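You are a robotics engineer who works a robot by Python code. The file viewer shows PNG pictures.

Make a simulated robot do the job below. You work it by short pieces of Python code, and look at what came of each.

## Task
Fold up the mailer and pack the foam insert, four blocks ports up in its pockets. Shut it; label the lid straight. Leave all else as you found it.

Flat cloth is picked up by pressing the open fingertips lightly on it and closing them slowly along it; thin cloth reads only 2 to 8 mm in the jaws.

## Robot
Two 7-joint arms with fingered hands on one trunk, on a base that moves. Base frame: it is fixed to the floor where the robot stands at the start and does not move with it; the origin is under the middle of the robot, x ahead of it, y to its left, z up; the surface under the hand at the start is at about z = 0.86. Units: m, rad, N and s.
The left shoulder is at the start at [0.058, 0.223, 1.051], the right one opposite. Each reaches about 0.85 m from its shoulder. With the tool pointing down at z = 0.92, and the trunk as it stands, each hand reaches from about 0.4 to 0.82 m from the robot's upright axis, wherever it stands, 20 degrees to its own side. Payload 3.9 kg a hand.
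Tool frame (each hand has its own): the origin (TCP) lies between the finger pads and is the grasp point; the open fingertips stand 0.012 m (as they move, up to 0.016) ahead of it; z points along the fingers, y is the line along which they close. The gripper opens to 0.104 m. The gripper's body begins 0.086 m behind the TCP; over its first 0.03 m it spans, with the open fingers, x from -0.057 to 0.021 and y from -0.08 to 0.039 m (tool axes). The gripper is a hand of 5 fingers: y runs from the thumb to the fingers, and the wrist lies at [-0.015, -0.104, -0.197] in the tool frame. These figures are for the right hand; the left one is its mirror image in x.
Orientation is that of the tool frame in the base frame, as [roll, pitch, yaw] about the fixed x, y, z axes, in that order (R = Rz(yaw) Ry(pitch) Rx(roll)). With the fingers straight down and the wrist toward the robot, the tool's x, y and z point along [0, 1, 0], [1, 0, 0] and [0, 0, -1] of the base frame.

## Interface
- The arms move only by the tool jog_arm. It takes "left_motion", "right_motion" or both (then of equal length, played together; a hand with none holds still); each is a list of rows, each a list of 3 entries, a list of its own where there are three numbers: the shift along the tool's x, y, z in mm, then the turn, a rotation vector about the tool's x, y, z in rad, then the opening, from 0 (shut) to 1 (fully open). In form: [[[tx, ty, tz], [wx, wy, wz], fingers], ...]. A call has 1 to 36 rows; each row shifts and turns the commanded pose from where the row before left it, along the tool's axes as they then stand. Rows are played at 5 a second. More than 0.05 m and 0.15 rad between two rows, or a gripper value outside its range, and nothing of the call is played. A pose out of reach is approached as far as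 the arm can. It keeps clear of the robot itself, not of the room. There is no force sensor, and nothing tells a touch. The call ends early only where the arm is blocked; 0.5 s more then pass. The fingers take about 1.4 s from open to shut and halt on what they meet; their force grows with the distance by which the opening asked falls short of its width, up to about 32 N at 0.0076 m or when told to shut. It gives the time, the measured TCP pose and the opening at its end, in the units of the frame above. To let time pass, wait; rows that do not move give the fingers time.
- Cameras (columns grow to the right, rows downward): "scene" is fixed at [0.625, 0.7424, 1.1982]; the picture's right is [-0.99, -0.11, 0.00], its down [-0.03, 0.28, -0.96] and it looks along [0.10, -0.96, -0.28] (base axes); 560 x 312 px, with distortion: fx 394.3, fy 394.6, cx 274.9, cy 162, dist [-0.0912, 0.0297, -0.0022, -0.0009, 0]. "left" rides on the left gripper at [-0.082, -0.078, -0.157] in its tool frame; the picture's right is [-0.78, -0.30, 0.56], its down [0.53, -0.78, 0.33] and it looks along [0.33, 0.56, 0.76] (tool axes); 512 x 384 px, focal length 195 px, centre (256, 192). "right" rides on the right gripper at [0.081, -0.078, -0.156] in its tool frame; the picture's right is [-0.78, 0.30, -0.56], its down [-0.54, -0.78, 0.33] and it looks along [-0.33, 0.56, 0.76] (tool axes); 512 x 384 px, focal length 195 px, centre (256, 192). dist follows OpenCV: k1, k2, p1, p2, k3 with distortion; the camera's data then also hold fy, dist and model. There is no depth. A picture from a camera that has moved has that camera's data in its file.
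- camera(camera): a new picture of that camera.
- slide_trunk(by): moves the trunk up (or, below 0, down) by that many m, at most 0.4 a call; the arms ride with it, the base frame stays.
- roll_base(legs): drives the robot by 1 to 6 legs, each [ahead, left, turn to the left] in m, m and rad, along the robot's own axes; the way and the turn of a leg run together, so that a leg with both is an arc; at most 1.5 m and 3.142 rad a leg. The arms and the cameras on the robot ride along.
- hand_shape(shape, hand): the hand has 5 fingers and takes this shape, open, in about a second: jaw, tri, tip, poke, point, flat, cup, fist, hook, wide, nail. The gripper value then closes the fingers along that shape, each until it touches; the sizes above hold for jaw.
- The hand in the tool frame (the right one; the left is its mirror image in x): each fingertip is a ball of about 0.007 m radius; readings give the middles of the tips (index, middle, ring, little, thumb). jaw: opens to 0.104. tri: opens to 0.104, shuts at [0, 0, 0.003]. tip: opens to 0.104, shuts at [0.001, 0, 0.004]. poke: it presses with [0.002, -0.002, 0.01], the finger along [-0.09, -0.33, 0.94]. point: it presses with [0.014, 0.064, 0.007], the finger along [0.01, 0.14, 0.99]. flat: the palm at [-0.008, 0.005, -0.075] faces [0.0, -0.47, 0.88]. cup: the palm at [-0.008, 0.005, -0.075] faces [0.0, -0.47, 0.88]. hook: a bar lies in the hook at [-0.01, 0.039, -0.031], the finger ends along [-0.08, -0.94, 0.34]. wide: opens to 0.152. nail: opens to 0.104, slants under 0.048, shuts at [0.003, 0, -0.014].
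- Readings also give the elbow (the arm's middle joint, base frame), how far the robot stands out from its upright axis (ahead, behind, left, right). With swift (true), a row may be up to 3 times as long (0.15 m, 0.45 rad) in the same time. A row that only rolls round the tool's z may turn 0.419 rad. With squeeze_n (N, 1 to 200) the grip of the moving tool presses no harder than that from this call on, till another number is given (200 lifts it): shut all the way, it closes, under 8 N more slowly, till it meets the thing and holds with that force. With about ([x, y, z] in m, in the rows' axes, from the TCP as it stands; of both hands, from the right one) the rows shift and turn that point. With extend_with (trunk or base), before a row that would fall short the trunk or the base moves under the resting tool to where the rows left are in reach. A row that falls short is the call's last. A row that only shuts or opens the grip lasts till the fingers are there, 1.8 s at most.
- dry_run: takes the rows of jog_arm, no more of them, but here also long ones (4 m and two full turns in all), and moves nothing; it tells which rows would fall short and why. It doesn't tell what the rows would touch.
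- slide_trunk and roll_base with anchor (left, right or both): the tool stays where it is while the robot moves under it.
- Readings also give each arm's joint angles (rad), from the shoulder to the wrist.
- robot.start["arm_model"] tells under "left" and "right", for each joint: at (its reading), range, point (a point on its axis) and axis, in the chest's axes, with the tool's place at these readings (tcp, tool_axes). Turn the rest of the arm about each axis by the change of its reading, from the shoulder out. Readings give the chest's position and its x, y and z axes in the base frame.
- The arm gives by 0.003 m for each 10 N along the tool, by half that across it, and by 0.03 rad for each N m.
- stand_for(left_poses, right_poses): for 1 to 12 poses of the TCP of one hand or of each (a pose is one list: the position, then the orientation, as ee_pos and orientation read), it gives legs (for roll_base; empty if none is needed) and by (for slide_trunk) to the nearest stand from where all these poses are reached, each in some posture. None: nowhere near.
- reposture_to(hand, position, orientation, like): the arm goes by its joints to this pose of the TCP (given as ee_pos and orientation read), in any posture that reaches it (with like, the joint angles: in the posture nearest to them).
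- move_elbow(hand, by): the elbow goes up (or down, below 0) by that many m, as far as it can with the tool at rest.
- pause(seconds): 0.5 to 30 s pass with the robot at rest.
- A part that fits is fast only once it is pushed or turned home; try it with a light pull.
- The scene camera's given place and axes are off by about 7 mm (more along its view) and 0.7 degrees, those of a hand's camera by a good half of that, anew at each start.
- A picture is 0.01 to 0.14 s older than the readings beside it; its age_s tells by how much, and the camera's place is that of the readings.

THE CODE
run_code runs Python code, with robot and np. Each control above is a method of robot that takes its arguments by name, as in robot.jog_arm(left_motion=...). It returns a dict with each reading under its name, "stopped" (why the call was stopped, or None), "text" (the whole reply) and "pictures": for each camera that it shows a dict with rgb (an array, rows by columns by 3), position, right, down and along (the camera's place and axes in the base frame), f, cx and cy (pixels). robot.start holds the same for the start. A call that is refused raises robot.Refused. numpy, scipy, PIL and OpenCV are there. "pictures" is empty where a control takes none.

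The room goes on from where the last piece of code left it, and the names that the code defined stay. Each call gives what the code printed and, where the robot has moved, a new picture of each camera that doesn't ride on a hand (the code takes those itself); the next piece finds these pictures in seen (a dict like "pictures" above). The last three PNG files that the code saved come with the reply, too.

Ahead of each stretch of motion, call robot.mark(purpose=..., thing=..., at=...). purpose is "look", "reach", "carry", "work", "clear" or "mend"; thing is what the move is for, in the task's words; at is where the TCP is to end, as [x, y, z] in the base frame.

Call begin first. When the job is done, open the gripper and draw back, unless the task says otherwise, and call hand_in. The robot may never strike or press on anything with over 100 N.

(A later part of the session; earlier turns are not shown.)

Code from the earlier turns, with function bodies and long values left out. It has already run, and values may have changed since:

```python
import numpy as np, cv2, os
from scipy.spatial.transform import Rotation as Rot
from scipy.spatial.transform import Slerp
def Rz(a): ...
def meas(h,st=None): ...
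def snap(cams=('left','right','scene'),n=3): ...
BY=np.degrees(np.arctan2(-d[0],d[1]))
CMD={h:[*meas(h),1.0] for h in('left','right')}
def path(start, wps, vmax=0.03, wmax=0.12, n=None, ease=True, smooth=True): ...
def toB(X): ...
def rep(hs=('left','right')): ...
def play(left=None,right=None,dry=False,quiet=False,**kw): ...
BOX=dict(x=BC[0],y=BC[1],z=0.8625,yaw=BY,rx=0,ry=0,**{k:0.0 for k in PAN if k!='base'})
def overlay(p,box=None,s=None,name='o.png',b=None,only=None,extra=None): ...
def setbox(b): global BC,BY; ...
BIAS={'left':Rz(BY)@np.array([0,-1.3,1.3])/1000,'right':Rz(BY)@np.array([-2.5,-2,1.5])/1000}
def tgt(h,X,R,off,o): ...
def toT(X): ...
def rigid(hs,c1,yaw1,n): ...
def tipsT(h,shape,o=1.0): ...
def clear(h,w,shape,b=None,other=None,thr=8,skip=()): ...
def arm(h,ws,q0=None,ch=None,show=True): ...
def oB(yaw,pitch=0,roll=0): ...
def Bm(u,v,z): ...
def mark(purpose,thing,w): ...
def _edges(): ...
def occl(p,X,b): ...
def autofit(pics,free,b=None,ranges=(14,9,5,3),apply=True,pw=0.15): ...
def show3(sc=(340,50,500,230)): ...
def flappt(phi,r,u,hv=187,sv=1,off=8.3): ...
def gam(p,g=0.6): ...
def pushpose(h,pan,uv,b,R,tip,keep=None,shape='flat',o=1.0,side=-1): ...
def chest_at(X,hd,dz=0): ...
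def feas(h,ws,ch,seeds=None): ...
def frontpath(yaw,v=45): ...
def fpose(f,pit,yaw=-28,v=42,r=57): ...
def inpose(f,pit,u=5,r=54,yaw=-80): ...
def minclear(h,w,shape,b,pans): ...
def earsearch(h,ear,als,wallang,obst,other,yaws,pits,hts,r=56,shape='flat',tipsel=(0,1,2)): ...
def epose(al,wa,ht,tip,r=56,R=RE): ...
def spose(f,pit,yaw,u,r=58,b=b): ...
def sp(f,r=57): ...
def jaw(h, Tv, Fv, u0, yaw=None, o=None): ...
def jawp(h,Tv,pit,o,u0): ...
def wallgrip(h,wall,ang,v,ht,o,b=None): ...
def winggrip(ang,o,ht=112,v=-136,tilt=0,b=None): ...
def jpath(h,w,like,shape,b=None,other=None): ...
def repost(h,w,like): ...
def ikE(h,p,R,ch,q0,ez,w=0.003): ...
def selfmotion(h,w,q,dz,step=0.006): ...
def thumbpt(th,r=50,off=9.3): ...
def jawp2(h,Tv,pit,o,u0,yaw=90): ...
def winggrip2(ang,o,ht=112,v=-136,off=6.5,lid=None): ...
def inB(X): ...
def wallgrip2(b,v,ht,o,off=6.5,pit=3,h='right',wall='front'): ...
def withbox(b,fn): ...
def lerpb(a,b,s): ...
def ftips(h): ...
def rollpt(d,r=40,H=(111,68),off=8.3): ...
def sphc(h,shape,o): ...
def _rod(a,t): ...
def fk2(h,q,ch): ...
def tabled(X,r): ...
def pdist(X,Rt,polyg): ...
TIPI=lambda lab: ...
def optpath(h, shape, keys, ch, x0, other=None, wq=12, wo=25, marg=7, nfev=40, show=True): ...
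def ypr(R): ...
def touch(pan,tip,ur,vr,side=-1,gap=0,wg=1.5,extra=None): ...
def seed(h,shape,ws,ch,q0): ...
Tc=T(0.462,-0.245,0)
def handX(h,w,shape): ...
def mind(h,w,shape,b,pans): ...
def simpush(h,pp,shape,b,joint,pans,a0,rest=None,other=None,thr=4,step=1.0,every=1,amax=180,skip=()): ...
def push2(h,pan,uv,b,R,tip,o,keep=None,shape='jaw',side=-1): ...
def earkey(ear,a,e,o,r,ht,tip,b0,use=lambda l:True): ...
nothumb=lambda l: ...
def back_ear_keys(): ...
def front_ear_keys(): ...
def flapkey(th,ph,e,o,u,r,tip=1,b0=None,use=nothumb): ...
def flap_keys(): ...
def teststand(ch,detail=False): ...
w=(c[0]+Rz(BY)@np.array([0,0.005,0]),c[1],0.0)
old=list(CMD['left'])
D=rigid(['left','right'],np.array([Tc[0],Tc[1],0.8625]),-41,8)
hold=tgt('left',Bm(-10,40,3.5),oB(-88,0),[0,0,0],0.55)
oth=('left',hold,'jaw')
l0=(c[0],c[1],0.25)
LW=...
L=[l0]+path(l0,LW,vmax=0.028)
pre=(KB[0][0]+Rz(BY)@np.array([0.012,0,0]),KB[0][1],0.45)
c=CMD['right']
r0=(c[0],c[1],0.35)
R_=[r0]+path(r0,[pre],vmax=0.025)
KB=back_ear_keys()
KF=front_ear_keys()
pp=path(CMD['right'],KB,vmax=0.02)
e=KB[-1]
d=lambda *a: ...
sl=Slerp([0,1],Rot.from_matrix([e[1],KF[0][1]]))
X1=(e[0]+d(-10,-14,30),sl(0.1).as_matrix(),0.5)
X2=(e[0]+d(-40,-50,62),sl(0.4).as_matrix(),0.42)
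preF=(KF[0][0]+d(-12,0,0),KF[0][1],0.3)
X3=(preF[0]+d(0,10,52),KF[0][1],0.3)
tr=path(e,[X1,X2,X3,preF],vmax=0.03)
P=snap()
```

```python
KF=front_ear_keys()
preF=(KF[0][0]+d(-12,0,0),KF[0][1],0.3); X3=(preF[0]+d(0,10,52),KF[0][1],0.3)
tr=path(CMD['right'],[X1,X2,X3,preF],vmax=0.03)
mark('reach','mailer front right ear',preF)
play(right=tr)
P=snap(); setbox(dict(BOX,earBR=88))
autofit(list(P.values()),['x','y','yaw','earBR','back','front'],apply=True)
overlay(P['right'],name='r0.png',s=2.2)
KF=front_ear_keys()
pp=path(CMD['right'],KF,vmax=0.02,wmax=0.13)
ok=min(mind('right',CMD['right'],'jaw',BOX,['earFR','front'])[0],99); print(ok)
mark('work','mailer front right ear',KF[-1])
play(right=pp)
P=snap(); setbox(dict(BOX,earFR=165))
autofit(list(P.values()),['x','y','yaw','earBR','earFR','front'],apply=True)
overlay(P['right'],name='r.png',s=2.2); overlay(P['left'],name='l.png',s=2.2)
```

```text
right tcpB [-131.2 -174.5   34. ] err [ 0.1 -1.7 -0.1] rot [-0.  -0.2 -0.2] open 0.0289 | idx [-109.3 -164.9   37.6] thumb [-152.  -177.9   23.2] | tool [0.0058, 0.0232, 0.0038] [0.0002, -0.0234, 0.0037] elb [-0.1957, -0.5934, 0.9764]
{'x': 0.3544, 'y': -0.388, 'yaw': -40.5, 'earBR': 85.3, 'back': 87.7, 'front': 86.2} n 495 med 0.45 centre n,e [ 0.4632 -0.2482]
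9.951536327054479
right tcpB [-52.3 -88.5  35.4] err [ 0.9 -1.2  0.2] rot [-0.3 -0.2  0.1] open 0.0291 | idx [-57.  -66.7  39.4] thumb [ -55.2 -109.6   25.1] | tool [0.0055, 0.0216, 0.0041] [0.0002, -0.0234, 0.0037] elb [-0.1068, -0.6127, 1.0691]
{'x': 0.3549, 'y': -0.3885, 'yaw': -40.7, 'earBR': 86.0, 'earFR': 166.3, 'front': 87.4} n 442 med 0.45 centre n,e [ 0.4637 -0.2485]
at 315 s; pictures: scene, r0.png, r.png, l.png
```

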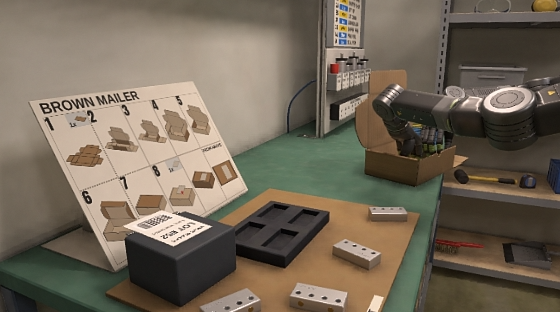

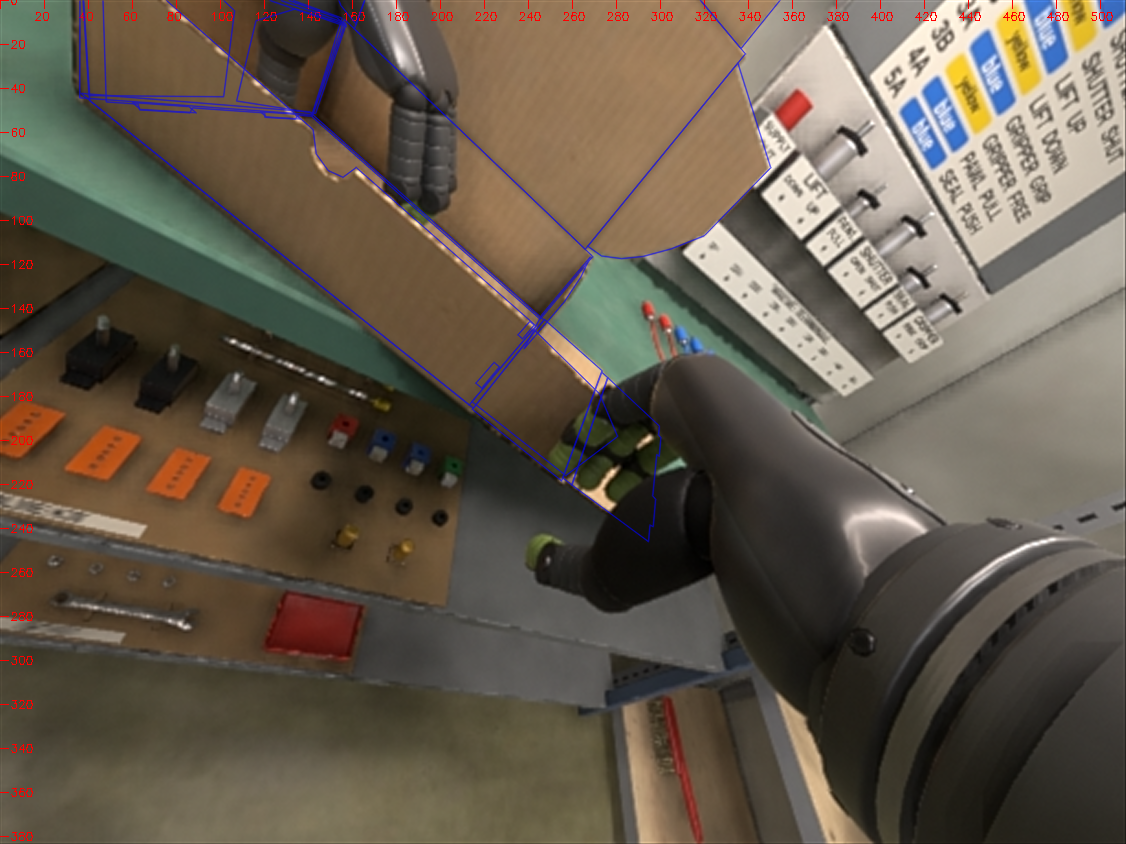

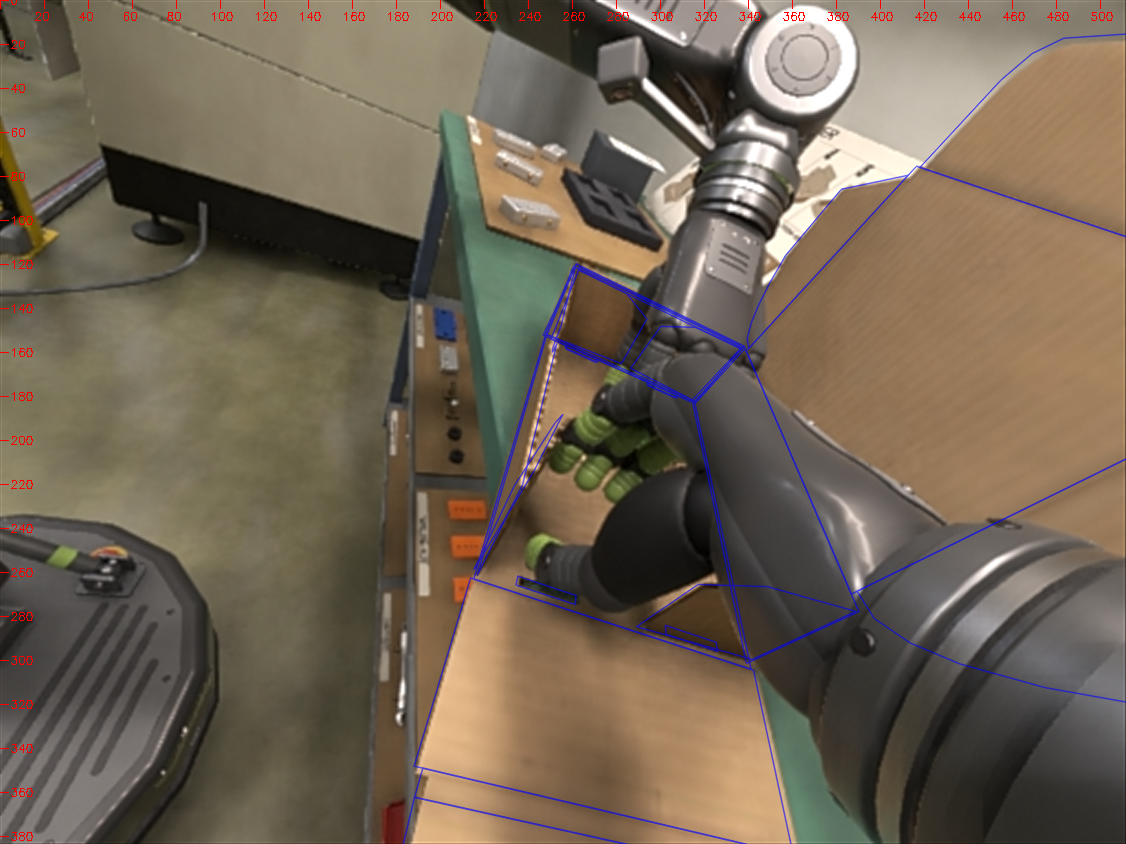

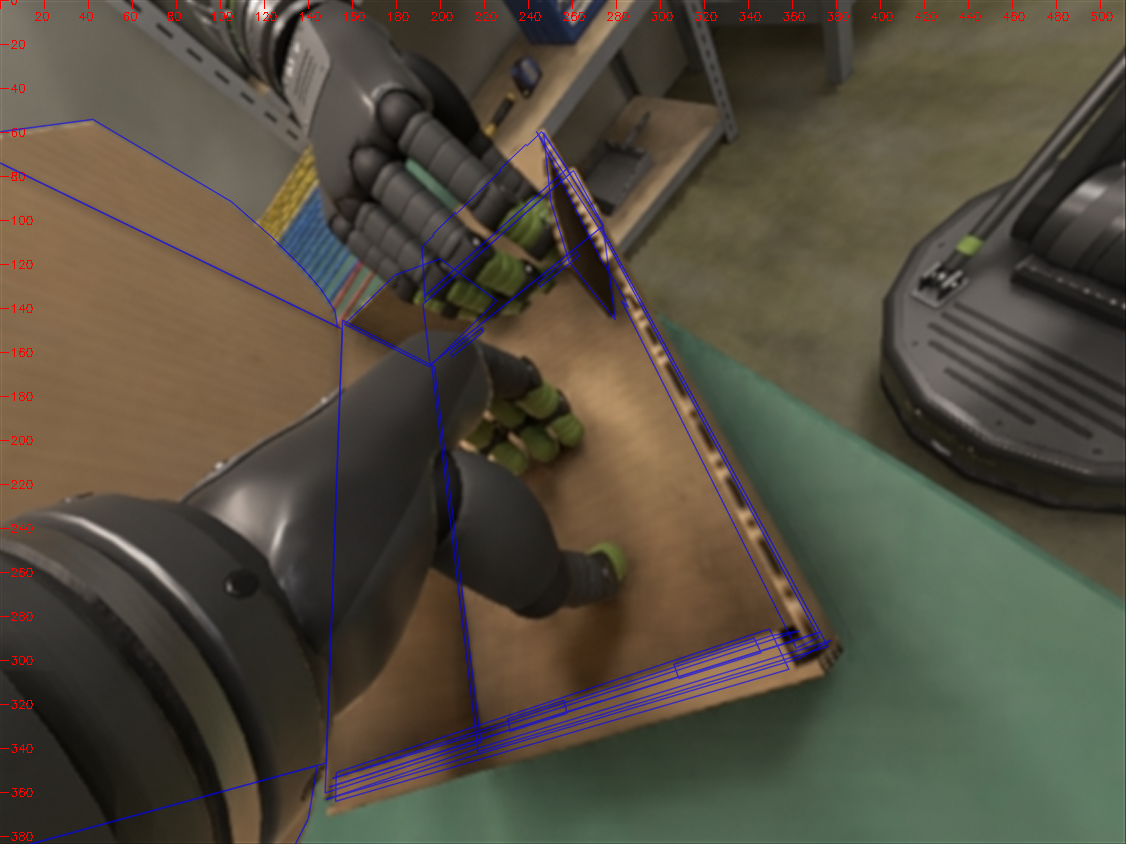

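```python
BOX['earFR']=88
KS=flap_keys()
def midat(X,e,o): return tgt('right',Bm(*X),oB(*e),tipsT('right','jaw',o)[1],o)
k0=KS[0]; m0=toB(k0[0]+BIAS['right']+k0[1]@tipsT('right','jaw',k0[2])[1])*1000; print(m0)
WT=[midat((-18,-112,44),(88,22,10),0.3),midat((-22,-190,52),(82,32,3),0.3),midat((-42,-268,32),(73,50,0),0.35),midat((-52,-290,-12),(67,66,0),0.45),midat((m0[0]-6,m0[1]-22,m0[2]-10),(65,72,0),0.5),(k0[0]+d(0,0,-5),k0[1],0.5)]
tr=path(CMD['right'],WT,vmax=0.03)
for i,w in enumerate(tr): print(i,(toB(handX('right',w,'jaw')[0][9])*1000).round(),clear('right',w,'jaw',other=oth,thr=12))
play(right=tr+path(WT[-1],KS[1:],vmax=0.025),dry=True)
arm('right',tr);
```

```text
[ -40.  -238.5  -45. ]
0 [-39. -69.  36.] ['earFR:thT -7']
1 [-30. -83.  39.] ['earFR:thT 1']
2 [ -20. -106.   43.] ['earFR:idxT 2', 'earBR:litT -1']
3 [ -15. -133.   47.] ['earFR:mid 5', 'earBR:ring 6']
4 [ -17. -163.   50.] []
5 [ -22. -192.   52.] []
6 [ -28. -220.   50.] []
7 [ -35. -247.   43.] ['inR:thT 11']
8 [ -41. -267.   33.] []
9 [ -46. -277.   21.] []
10 [ -51. -286.    3.] []
11 [ -52. -290.  -17.] []
12 [ -49. -277.  -44.] []
13 [ -46. -258.  -55.] []
14 [ -42. -244.  -52.] ['inR:mid 9']
15 [ -40. -239.  -50.] ['inR:mid 4']
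28 rows: ['every row is in reach']
right [ 1.16  0.64 -1.26  1.33  2.11 -0.97 -0.88] err 0.0 0.0 elbB [-206. -471.  204.] wrB [   3. -253.  182.]
right [ 1.11  0.73 -1.2   1.36  2.14 -0.95 -0.99] err 0.0 0.0 elbB [-221. -500.  202.] wrB [   4. -299.  181.]
right [ 0.95  0.91 -1.07  1.49  2.25 -0.85 -1.17] err 0.0 0.0 elbB [-264. -554.  194.] wrB [ -24. -372.  165.]
right [ 0.66  1.06 -0.86  1.57  2.5  -0.77 -1.48] err 0.0 0.0 elbB [-319. -597.  183.] wrB [ -64. -442.  130.]
right [ 0.29  1.06 -0.57  1.54  2.8  -0.82 -1.87] err 0.0 0.0 elbB [-371. -611.  155.] wrB [-105. -495.   66.]
right [ 0.08  0.84 -0.34  1.37  2.84 -1.02 -2.08] err 0.0 0.0 elbB [-408. -578.   94.] wrB [-134. -512.  -18.]
right [ 0.14  0.62 -0.31  1.07  2.83 -1.23 -2.23] err 0.0 0.0 elbB [-404. -521.   50.] wrB [-142. -494. -102.]
right [ 0.19  0.53 -0.33  1.    2.82 -1.24 -2.28] err 0.0 0.0 elbB [-393. -492.   37.] wrB [-137. -458. -121.]
right [ 0.19  0.53 -0.33  1.01  2.82 -1.22 -2.28] err 0.0 0.0 elbB [-393. -491.   36.] wrB [-135. -452. -118.]
at 315 s; pictures: scene
```

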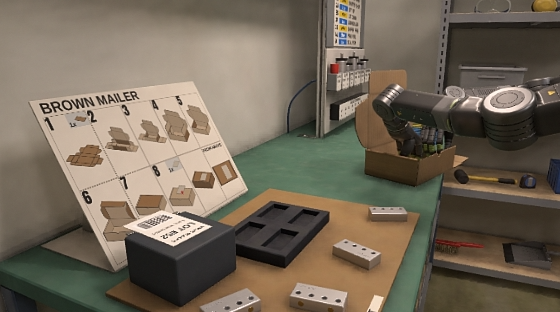

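```python
def flap_keys():
    K=[(0,0,(62,75,0),0.9,-42,42),(12,0,(64,75,0),0.9,-40,44),(28,0,(70,72,0),0.85,-34,46),(45,0,(79,65,0),0.75,-25,47),(62,0,(86,58,0),0.65,-14,48),(78,0,(90,52,0),0.58,-5,48),(90,0,(90,48,0),0.55,0,48)]
    return [flapkey(*k,b0=dict(BOX,earFR=88,earBR=86))[0] for k in K]
KS=flap_keys(); k0=KS[0]; m0=toB(k0[0]+BIAS['right']+k0[1]@tipsT('right','jaw',k0[2])[1])*1000; print(m0)
WT=[midat((-18,-112,44),(88,22,10),0.3),midat((-22,-192,54),(82,32,3),0.3),midat((-42,-272,36),(72,52,0),0.45),midat((-53,-290,-6),(65,68,0),0.75),midat((m0[0]-8,m0[1]-26,m0[2]-8),(62,75,0),0.9),(k0[0]+d(0,0,-5),k0[1],0.9)]
tr=path(CMD['right'],WT,vmax=0.03)
for i,w in enumerate(tr): print(i,(toB(handX('right',w,'jaw')[0][9])*1000).round(),clear('right',w,'jaw',other=oth,thr=12))
pp=path(WT[-1],KS,vmax=0.025)
simpush('right',pp,'jaw',BOX,'sideR',['inR','stripR','sideR'],0,rest=lambda m:0.5*m,other=oth,thr=15,every=1)
play(right=tr+pp,dry=True)
X,rr,lab=handX('right',WT[-1],'jaw'); print('min n gap',((0.376-toT(X)[:,0]-rr)*1000).min())
```

```text
[ -42.  -236.5  -25. ]
0 [-39. -69.  36.] ['earFR:thT -7']
1 [-30. -84.  39.] ['earFR:thT 2']
2 [ -20. -107.   43.] ['earFR:idxT 1', 'earBR:litT -2']
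3 [ -15. -135.   48.] ['earFR:idx 7', 'earBR:ring 8']
4 [ -18. -166.   52.] []
5 [ -22. -195.   54.] []
6 [ -27. -222.   54.] []
7 [ -33. -248.   48.] []
8 [ -40. -268.   39.] []
9 [ -46. -277.   29.] []
10 [ -51. -285.   12.] []
11 [ -53. -290.   -6.] []
12 [ -52. -277.  -27.] []
13 [ -49. -257.  -33.] []
14 [ -44. -242.  -31.] ['inR:mid 8']
15 [ -42. -237.  -30.] ['inR:mid 5']
0 sideR 1.0 inR:mid 1.6 [ -57. -265.  -13.] [ -60. -247.  -75.] []
1 sideR 7.0 inR:mid 0.4 [ -56. -267.  -11.] [ -59. -249.  -58.] []
2 sideR 16.0 inR:idx 1.8 [ -70. -264.  -13.] [ -57. -251.  -35.] []
3 sideR 24.0 inR:idx 0.3 [ -61. -256.  -11.] [ -53. -248.  -12.] []
4 sideR 33.0 inR:idx 0.6 [ -55. -259.  -11.] [ -48. -244.   10.] []
5 sideR 42.0 inR:idxT 0.1 [ -44. -239.  -10.] [ -43. -236.   32.] []
6 sideR 51.0 inR:idxT 0.3 [ -38. -241.  -10.] [ -36. -226.   51.] []
7 sideR 61.0 inR:idxT 1.8 [ -32. -242.  -11.] [ -28. -212.   69.] []
8 sideR 70.0 inR:idxT 1.0 [ -26. -243.  -11.] [ -21. -195.   83.] []
9 sideR 80.0 inR:midT 0.9 [  -4. -242.  -10.] [ -15. -175.   93.] []
10 sideR 88.0 inR:midT 1.5 [  -1. -242.  -11.] [ -12. -159.   98.] []
11 sideR 90.0 inR:midT -0.0 [   0. -243.   -9.] [ -11. -153.   99.] []
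28 rows: ['every row is in reach']
min n gap 21.9702859179099
at 315 s; pictures: scene
```

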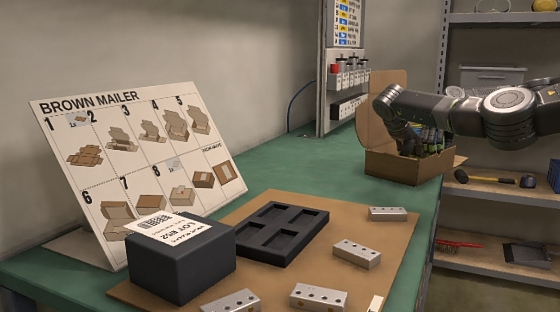

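```python
mark('reach','mailer right flap',WT[-1])
play(right=tr)
P=snap()
autofit(list(P.values()),['x','y','yaw','earBR','earFR','front','back'],apply=True)
print(mind('right',(meas('right')[0],meas('right')[1],0.9),'jaw',BOX,['inR']))
show3()
```

```text
right tcpB [ -59.7 -248.2  -81.8] err [ 0.4 -1.1 -0.9] rot [ 0.1 -0.2  0.1] open 0.094 | idx [ -57.4 -229.4  -30.4] thumb [ -65.5 -257.4 -136. ] | tool [0.0067, 0.0542, 0.004] [0.0008, -0.0552, 0.0033] elb [-0.2473, -0.4481, 0.8693]
{'x': 0.3538, 'y': -0.387, 'yaw': -40.5, 'earBR': 66.4, 'earFR': 86.2, 'front': 88.7, 'back': 87.2} n 475 med 0.32 centre n,e [ 0.4623 -0.2475]
(np.float64(5.726381473355339), 'inR:mid', array([ -56., -266.,  -17.]))
at 318 s; pictures: scene, r.png, l.png, s.png
```

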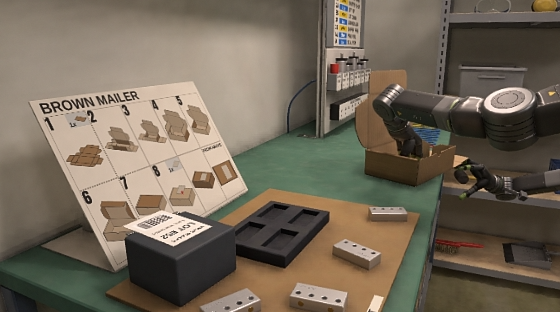

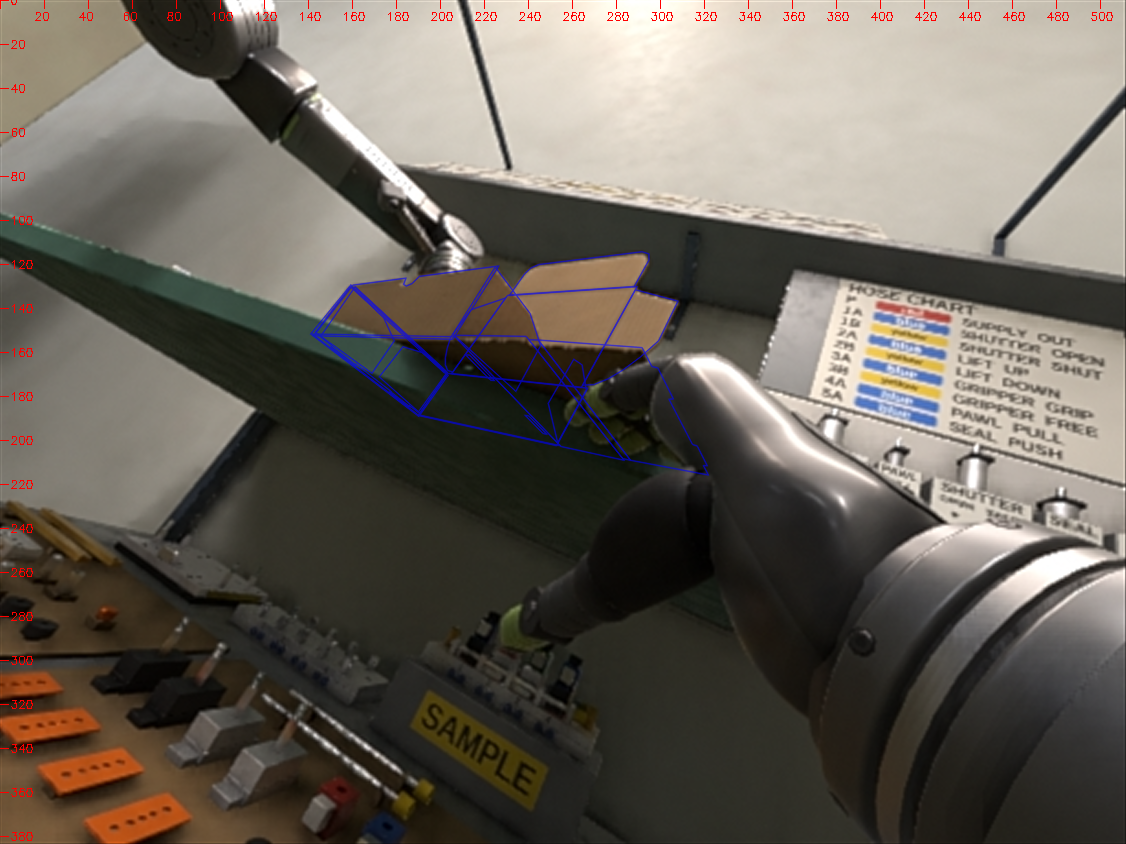

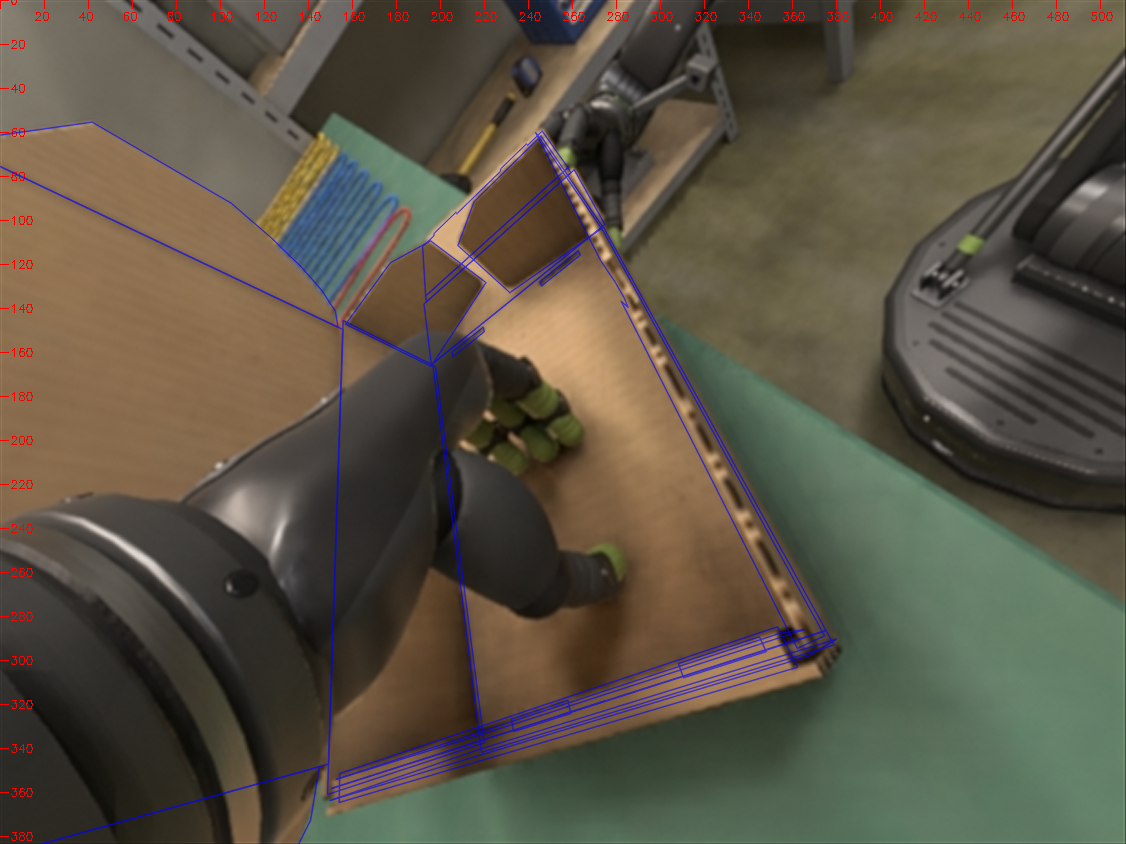

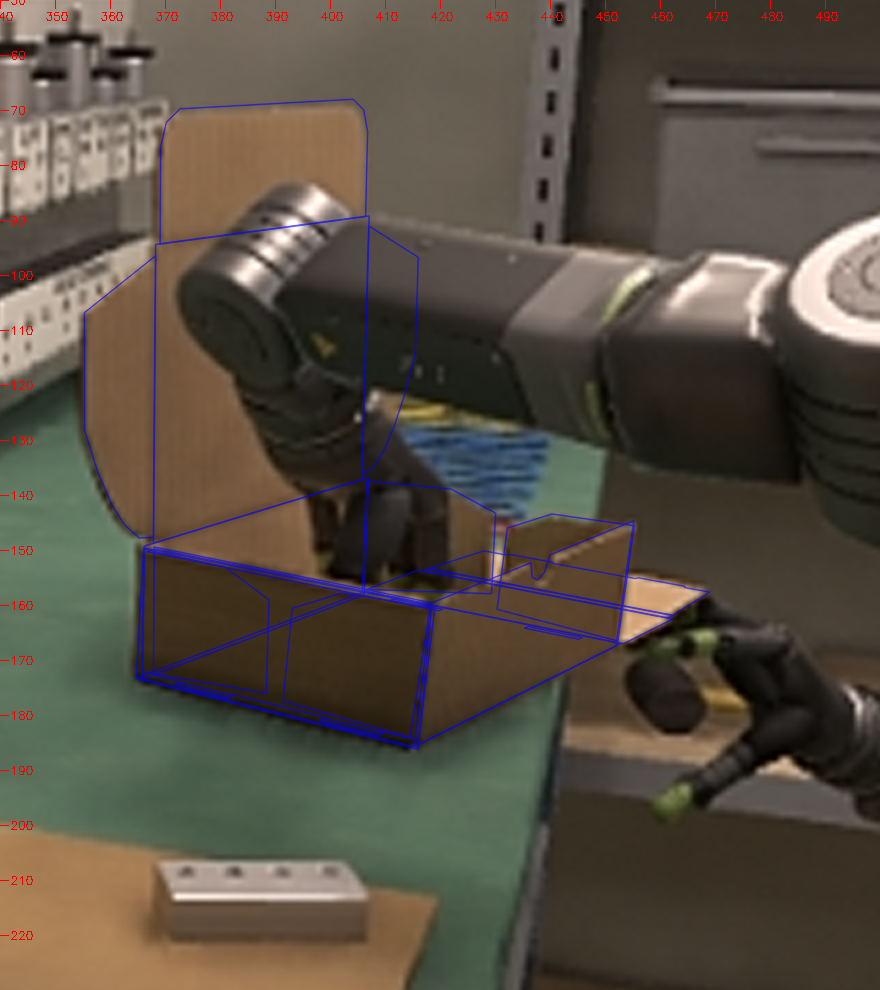

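```python
def bkey(a,e,o,r,ht): return earkey('earBR',a,e,o,r,ht,0,BOX)[0]
K2=[bkey(66,(35,22,10),0.1,52,46),bkey(90,(25,22,12),0.1,54,46),bkey(115,(15,22,12),0.15,55,47),bkey(140,(6,24,12),0.35,56,49),bkey(167,(0,25,12),0.55,56,50)]
preB=(K2[0][0]+d(6,-14,4),K2[0][1],0.1)
WU=[midat((-52,-268,-30),(63,73,0),0.85),midat((-53,-292,0),(63,66,0),0.7),midat((-35,-268,44),(56,48,2),0.4),midat((0,-215,56),(45,32,6),0.2),preB]
up=path(CMD['right'],WU,vmax=0.035,wmax=0.13)
for i,w in enumerate(up): print(i,(toB(handX('right',w,'jaw')[0][0])*1000).round(),clear('right',w,'jaw',other=oth,thr=9))
pp=path(preB,K2,vmax=0.02)
e=K2[-1]; sl=Slerp([0,1],Rot.from_matrix([e[1],oB(72,52,0)]))
WX=[(e[0]+d(-10,-6,30),sl(0.05).as_matrix(),0.5),(e[0]+d(-24,-30,66),sl(0.2).as_matrix(),0.4),midat((-5,-170,118),(42,36,5),0.35),midat((-40,-268,52),(68,52,0),0.45),midat((-53,-290,-6),(65,68,0),0.75),WT[-2],WT[-1]]
ex=path(e,WX,vmax=0.035,wmax=0.13)
simpush('right',pp+ex[:4],'jaw',BOX,'earBR',['earBR'],66,rest=lambda m:max(66,0.52*m),other=oth,thr=6,every=1)
for i,w in enumerate(ex): print(i,(toB(handX('right',w,'jaw')[0][0])*1000).round(),clear('right',w,'jaw',dict(BOX,earBR=87),other=oth,thr=9))
play(right=up+pp+ex,dry=True)
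```

```text
0 [ -60. -237.  -30.] ['inR:mid 7']
1 [ -66. -256.  -30.] []
2 [ -69. -277.  -18.] []
3 [ -68. -284.    5.] []
4 [ -62. -277.   23.] []
5 [ -54. -266.   39.] []
6 [ -46. -254.   48.] []
7 [ -35. -235.   55.] []
8 [ -22. -214.   59.] []
9 [  -3. -195.   57.] []
10 [  19. -176.   54.] []
11 [  35. -162.   52.] []
12 [  41. -158.   51.] []
0 earBR 66 earBR:idx 9.5 [ 136. -164.  -19.] [  31. -164.   47.] []
1 earBR 71.0 earBR:idx -0.1 [ 134. -163.  -10.] [  25. -151.   45.] []
2 earBR 85.0 earBR:idx 0.1 [ 134. -164.  -10.] [  18. -139.   45.] []
3 earBR 99.0 earBR:idx 0.3 [ 134. -166.  -10.] [  13. -126.   45.] ['earFR:thT 2']
4 earBR 114.0 earBR:idx 0.0 [ 135. -167.  -10.] [  12. -110.   45.] ['earFR:th -10']
5 earBR 130.0 earBR:idx -0.0 [ 136. -168.  -10.] [ 11. -94.  44.] ['earFR:th 2']
6 earBR 145.0 earBR:idx -0.2 [ 137. -169.  -10.] [ 14. -81.  41.] []
7 earBR 161.0 earBR:idxT 0.1 [ 126. -171.  -10.] [ 21. -69.  38.] []
8 earBR 167.0 earBR:idxT -0.0 [ 126. -171.   -9.] [ 25. -66.  37.] []
9 earBR 165.0 earBR:idxT 0.3 [ 131. -172.  -10.] [ 23. -66.  42.] []
10 earBR 151.0 earBR:midT 0.1 [ 142. -159.  -10.] [ 18. -69.  57.] []
11 earBR 87.0 earBR:ringT 18.1 [ 163. -152.   13.] [ 11. -76.  78.] []
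12 earBR 87.0 earBR:ringT 37.6 [ 186. -163.    1.] [  2. -92. 101.] []
0 [ 56. -62.  55.] ['earBR:litT -5']
1 [ 50. -64.  69.] ['earBR:litT 3']
2 [ 40. -70.  91.] []
3 [ 27. -83. 114.] []
4 [ 16. -98. 117.] []
5 [   6. -114.  119.] []
6 [  -4. -133.  120.] []
7 [ -14. -153.  120.] []
8 [ -23. -176.  118.] []
9 [ -32. -204.  106.] []
10 [ -41. -231.   87.] []
11 [ -50. -254.   65.] []
12 [ -59. -266.   44.] []
13 [ -65. -277.   20.] []
14 [ -69. -283.   -4.] []
15 [ -67. -269.  -28.] []
16 [ -63. -249.  -33.] []
17 [ -58. -235.  -31.] ['inR:mid 8']
18 [ -57. -229.  -30.] ['inR:mid 5']
41 rows: ['every row is in reach']
at 318 s; pictures: scene
```

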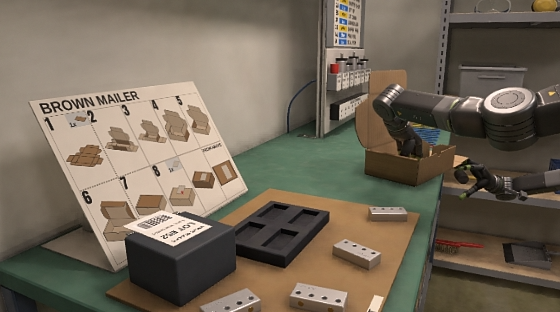

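```python
K2=[bkey(66,(35,20,10),0.1,52,46),bkey(90,(25,14,12),0.05,52,46),bkey(115,(15,12,12),0.05,53,47),bkey(140,(6,20,12),0.2,56,49),bkey(167,(0,25,12),0.55,56,50)]
preB=(K2[0][0]+d(6,-14,4),K2[0][1],0.1); WU[-1]=preB
up=path(CMD['right'],WU,vmax=0.035,wmax=0.13); pp=path(preB,K2,vmax=0.02)
simpush('right',pp,'jaw',BOX,'earBR',['earBR'],66,rest=lambda m:max(66,0.52*m),other=oth,thr=4,every=1)
mark('mend','mailer back right ear',K2[-1])
play(right=up+pp+[pp[-1]])
P1=snap(('right',))
play(right=ex[:8])
P=snap(); setbox(dict(BOX,earBR=86))
autofit(list(P.values()),['x','y','yaw','earBR','earFR','front','back'],apply=True)
overlay(P1['right'],name='r0.png',s=2.2,b=dict(BOX,earBR=167)); overlay(P['right'],name='r.png',s=2.2); overlay(P['left'],name='l.png',s=2.2)
```

```text
0 earBR 66 earBR:idx 10.1 [ 136. -164.  -20.] [  32. -165.   48.] []
1 earBR 69.0 earBR:idx 0.3 [ 133. -163.  -10.] [  27. -154.   45.] []
2 earBR 82.0 earBR:idx 0.2 [ 144. -157.  -11.] [  22. -143.   47.] []
3 earBR 96.0 earBR:idx 0.1 [ 144. -157.  -10.] [  19. -131.   48.] []
4 earBR 112.0 earBR:idx 0.1 [ 144. -157.  -10.] [  17. -116.   49.] ['earFR:th -3']
5 earBR 125.0 earBR:idx -0.1 [ 146. -160.   -9.] [  17. -103.   48.] ['earFR:th 1']
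6 earBR 136.0 earBR:idx 0.1 [ 136. -167.  -10.] [ 17. -90.  47.] []
7 earBR 147.0 earBR:idx 0.4 [ 138. -168.  -10.] [ 19. -81.  45.] []
8 earBR 157.0 earBR:idx 0.4 [ 138. -169.  -10.] [ 21. -72.  42.] []
9 earBR 165.0 earBR:idxT 0.7 [ 127. -171.  -10.] [ 24. -67.  38.] []
10 earBR 167.0 earBR:idxT -0.0 [ 126. -171.   -9.] [ 25. -66.  37.] []
right tcpB [ 25.4 -66.9  37.7] err [ 0.7 -1.2  0.9] rot [ 0.  -0.3  0.2] open 0.0565 | idx [ 58.9 -62.6  50.4] thumb [ -6.6 -63.3  19.3] | tool [0.0067, 0.0353, 0.0039] [-0.0002, -0.0369, 0.0034] elb [-0.1001, -0.4732, 0.9198]
right tcpB [ -27.8 -173.8  107.3] err [ 0.6 -2.2 -0.1] rot [-0.  -0.1 -0.2] open 0.0377 | idx [ -14.1 -155.8  118.9] thumb [ -43.3 -184.3   90.2] | tool [0.0059, 0.0244, 0.004] [0.0005, -0.0252, 0.003] elb [-0.263, -0.6175, 1.0115]
{'x': 0.3532, 'y': -0.3874, 'yaw': -40.4, 'earBR': 92.7, 'earFR': 84.2, 'front': 88.9, 'back': 86.8} n 551 med 0.47 centre n,e [ 0.4618 -0.2481]
at 328 s; pictures: scene, r0.png, r.png, l.png
```

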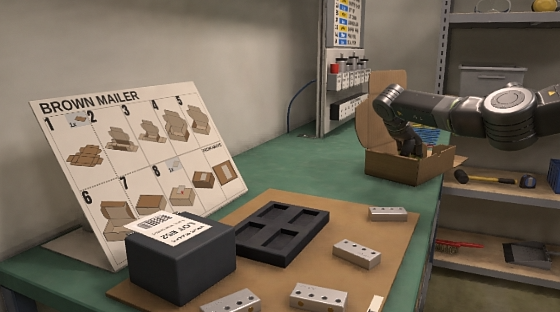

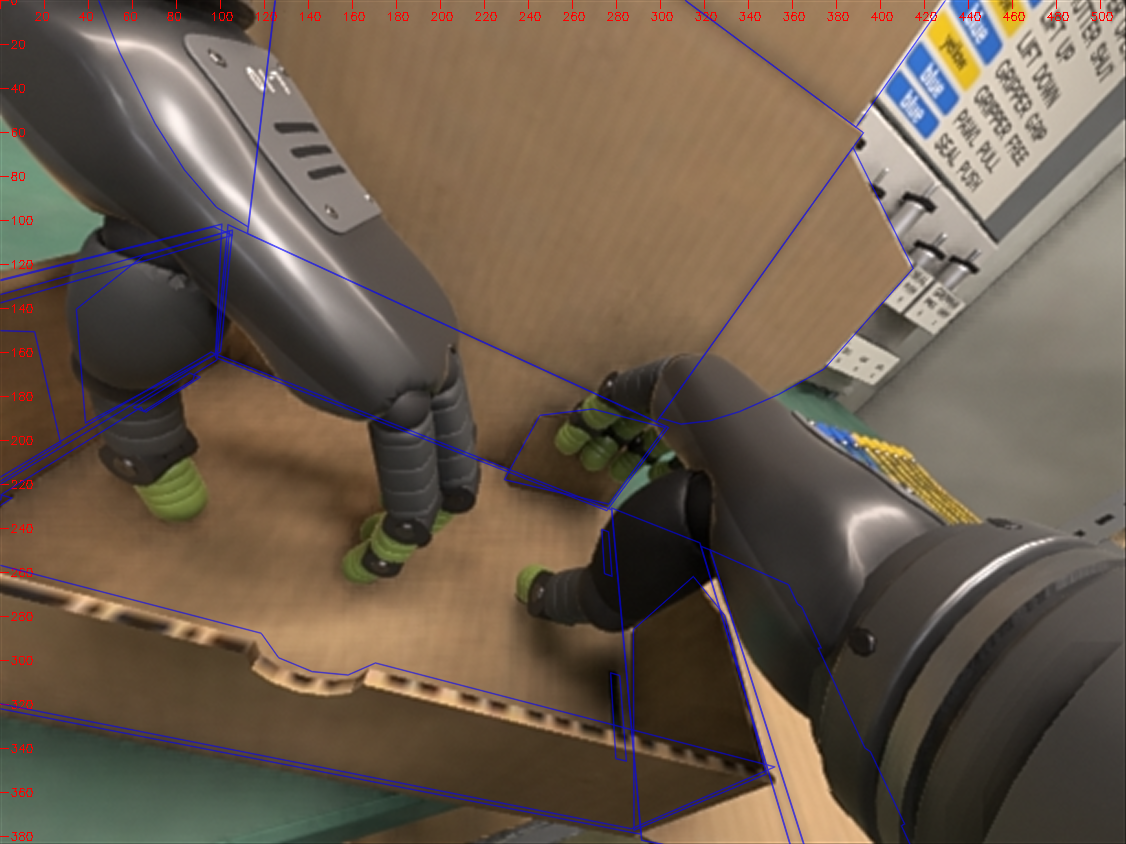

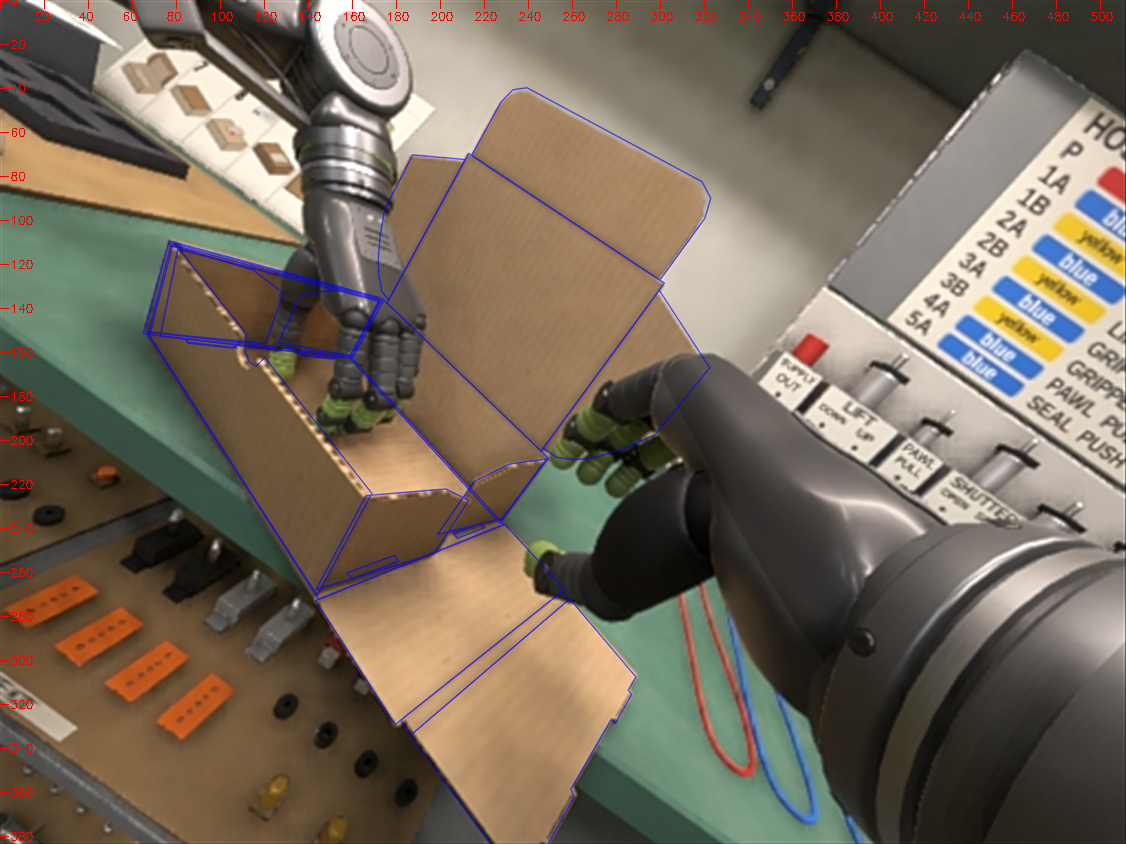

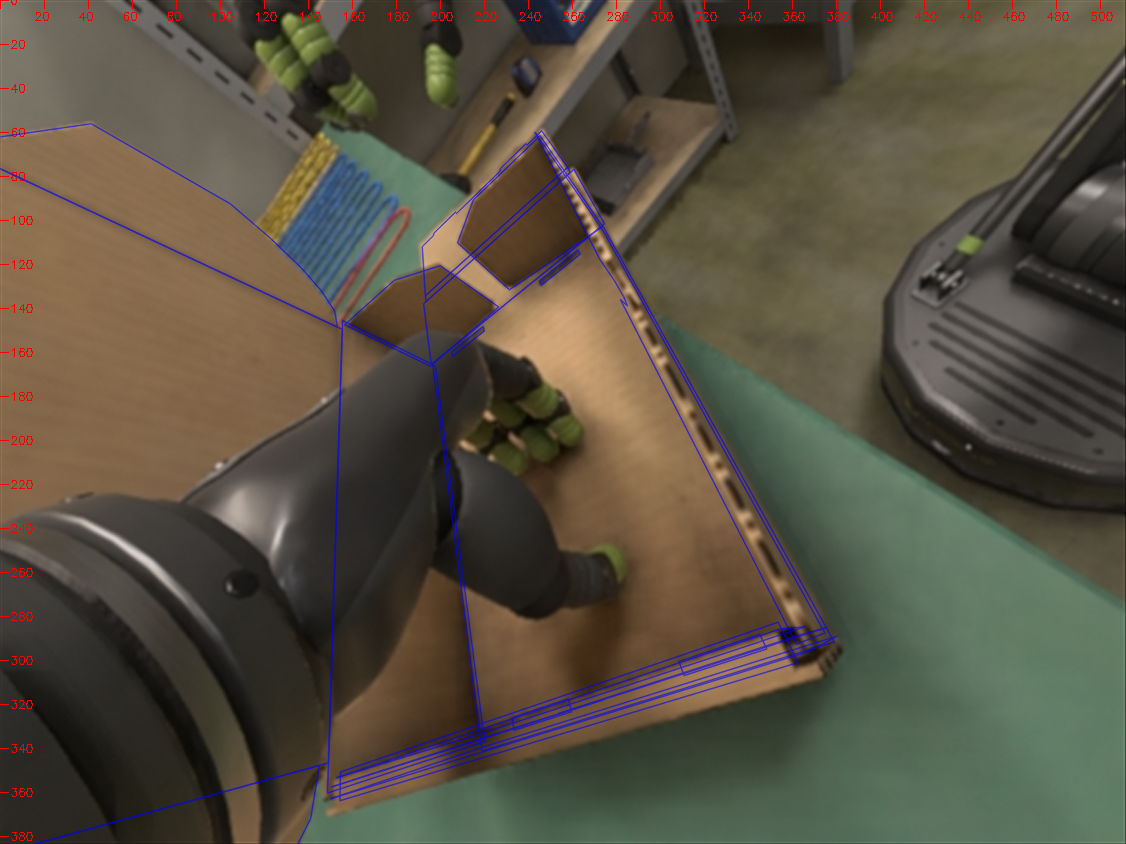

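```python
KS=flap_keys()
mark('reach','mailer right flap',WT[-1])
rest_=ex[8:]
pp=path(WT[-1],KS[:4],vmax=0.022)
play(right=rest_,quiet=True)
mark('work','mailer right side wall',KS[3])
play(right=pp)
P=snap(); setbox(dict(BOX,sideR=42,stripR=4))
autofit(list(P.values()),['x','y','yaw','earBR','earFR','sideR','stripR','back'],apply=True)
rep(['left'])
show3()
```

```text
right tcpB [ -40.6 -234.    36.7] err [-0.4 -0.9 -2.1] rot [ 0.  -0.2  0.2] open 0.0795 | idx [ -42.4 -210.5   75.6] thumb [ -43.4 -250.1   -7.5] | tool [0.0062, 0.0449, 0.0043] [-0.0001, -0.047, 0.0037] elb [-0.2477, -0.6383, 1.0531]
{'x': 0.3538, 'y': -0.3876, 'yaw': -40.6, 'earBR': 92.7, 'earFR': 86.8, 'sideR': 36.8, 'stripR': 21.7, 'back': 87.0} n 465 med 0.45 centre n,e [ 0.4625 -0.248 ]
left tcpB [-12.1  38.8  11.8] err [-0.5 -2.1  8.3] rot [ 0.1 -0.2 -0.2] open 0.0528 | idx [-16.8   4.6   7.7] thumb [-13.6  70.3   9.1] | tool [-0.0061, 0.034, 0.004] [-0.0002, -0.0315, 0.0028] elb [0.2609, -0.0346, 1.0741]
at 332 s; pictures: scene, r.png, l.png, s.png
```

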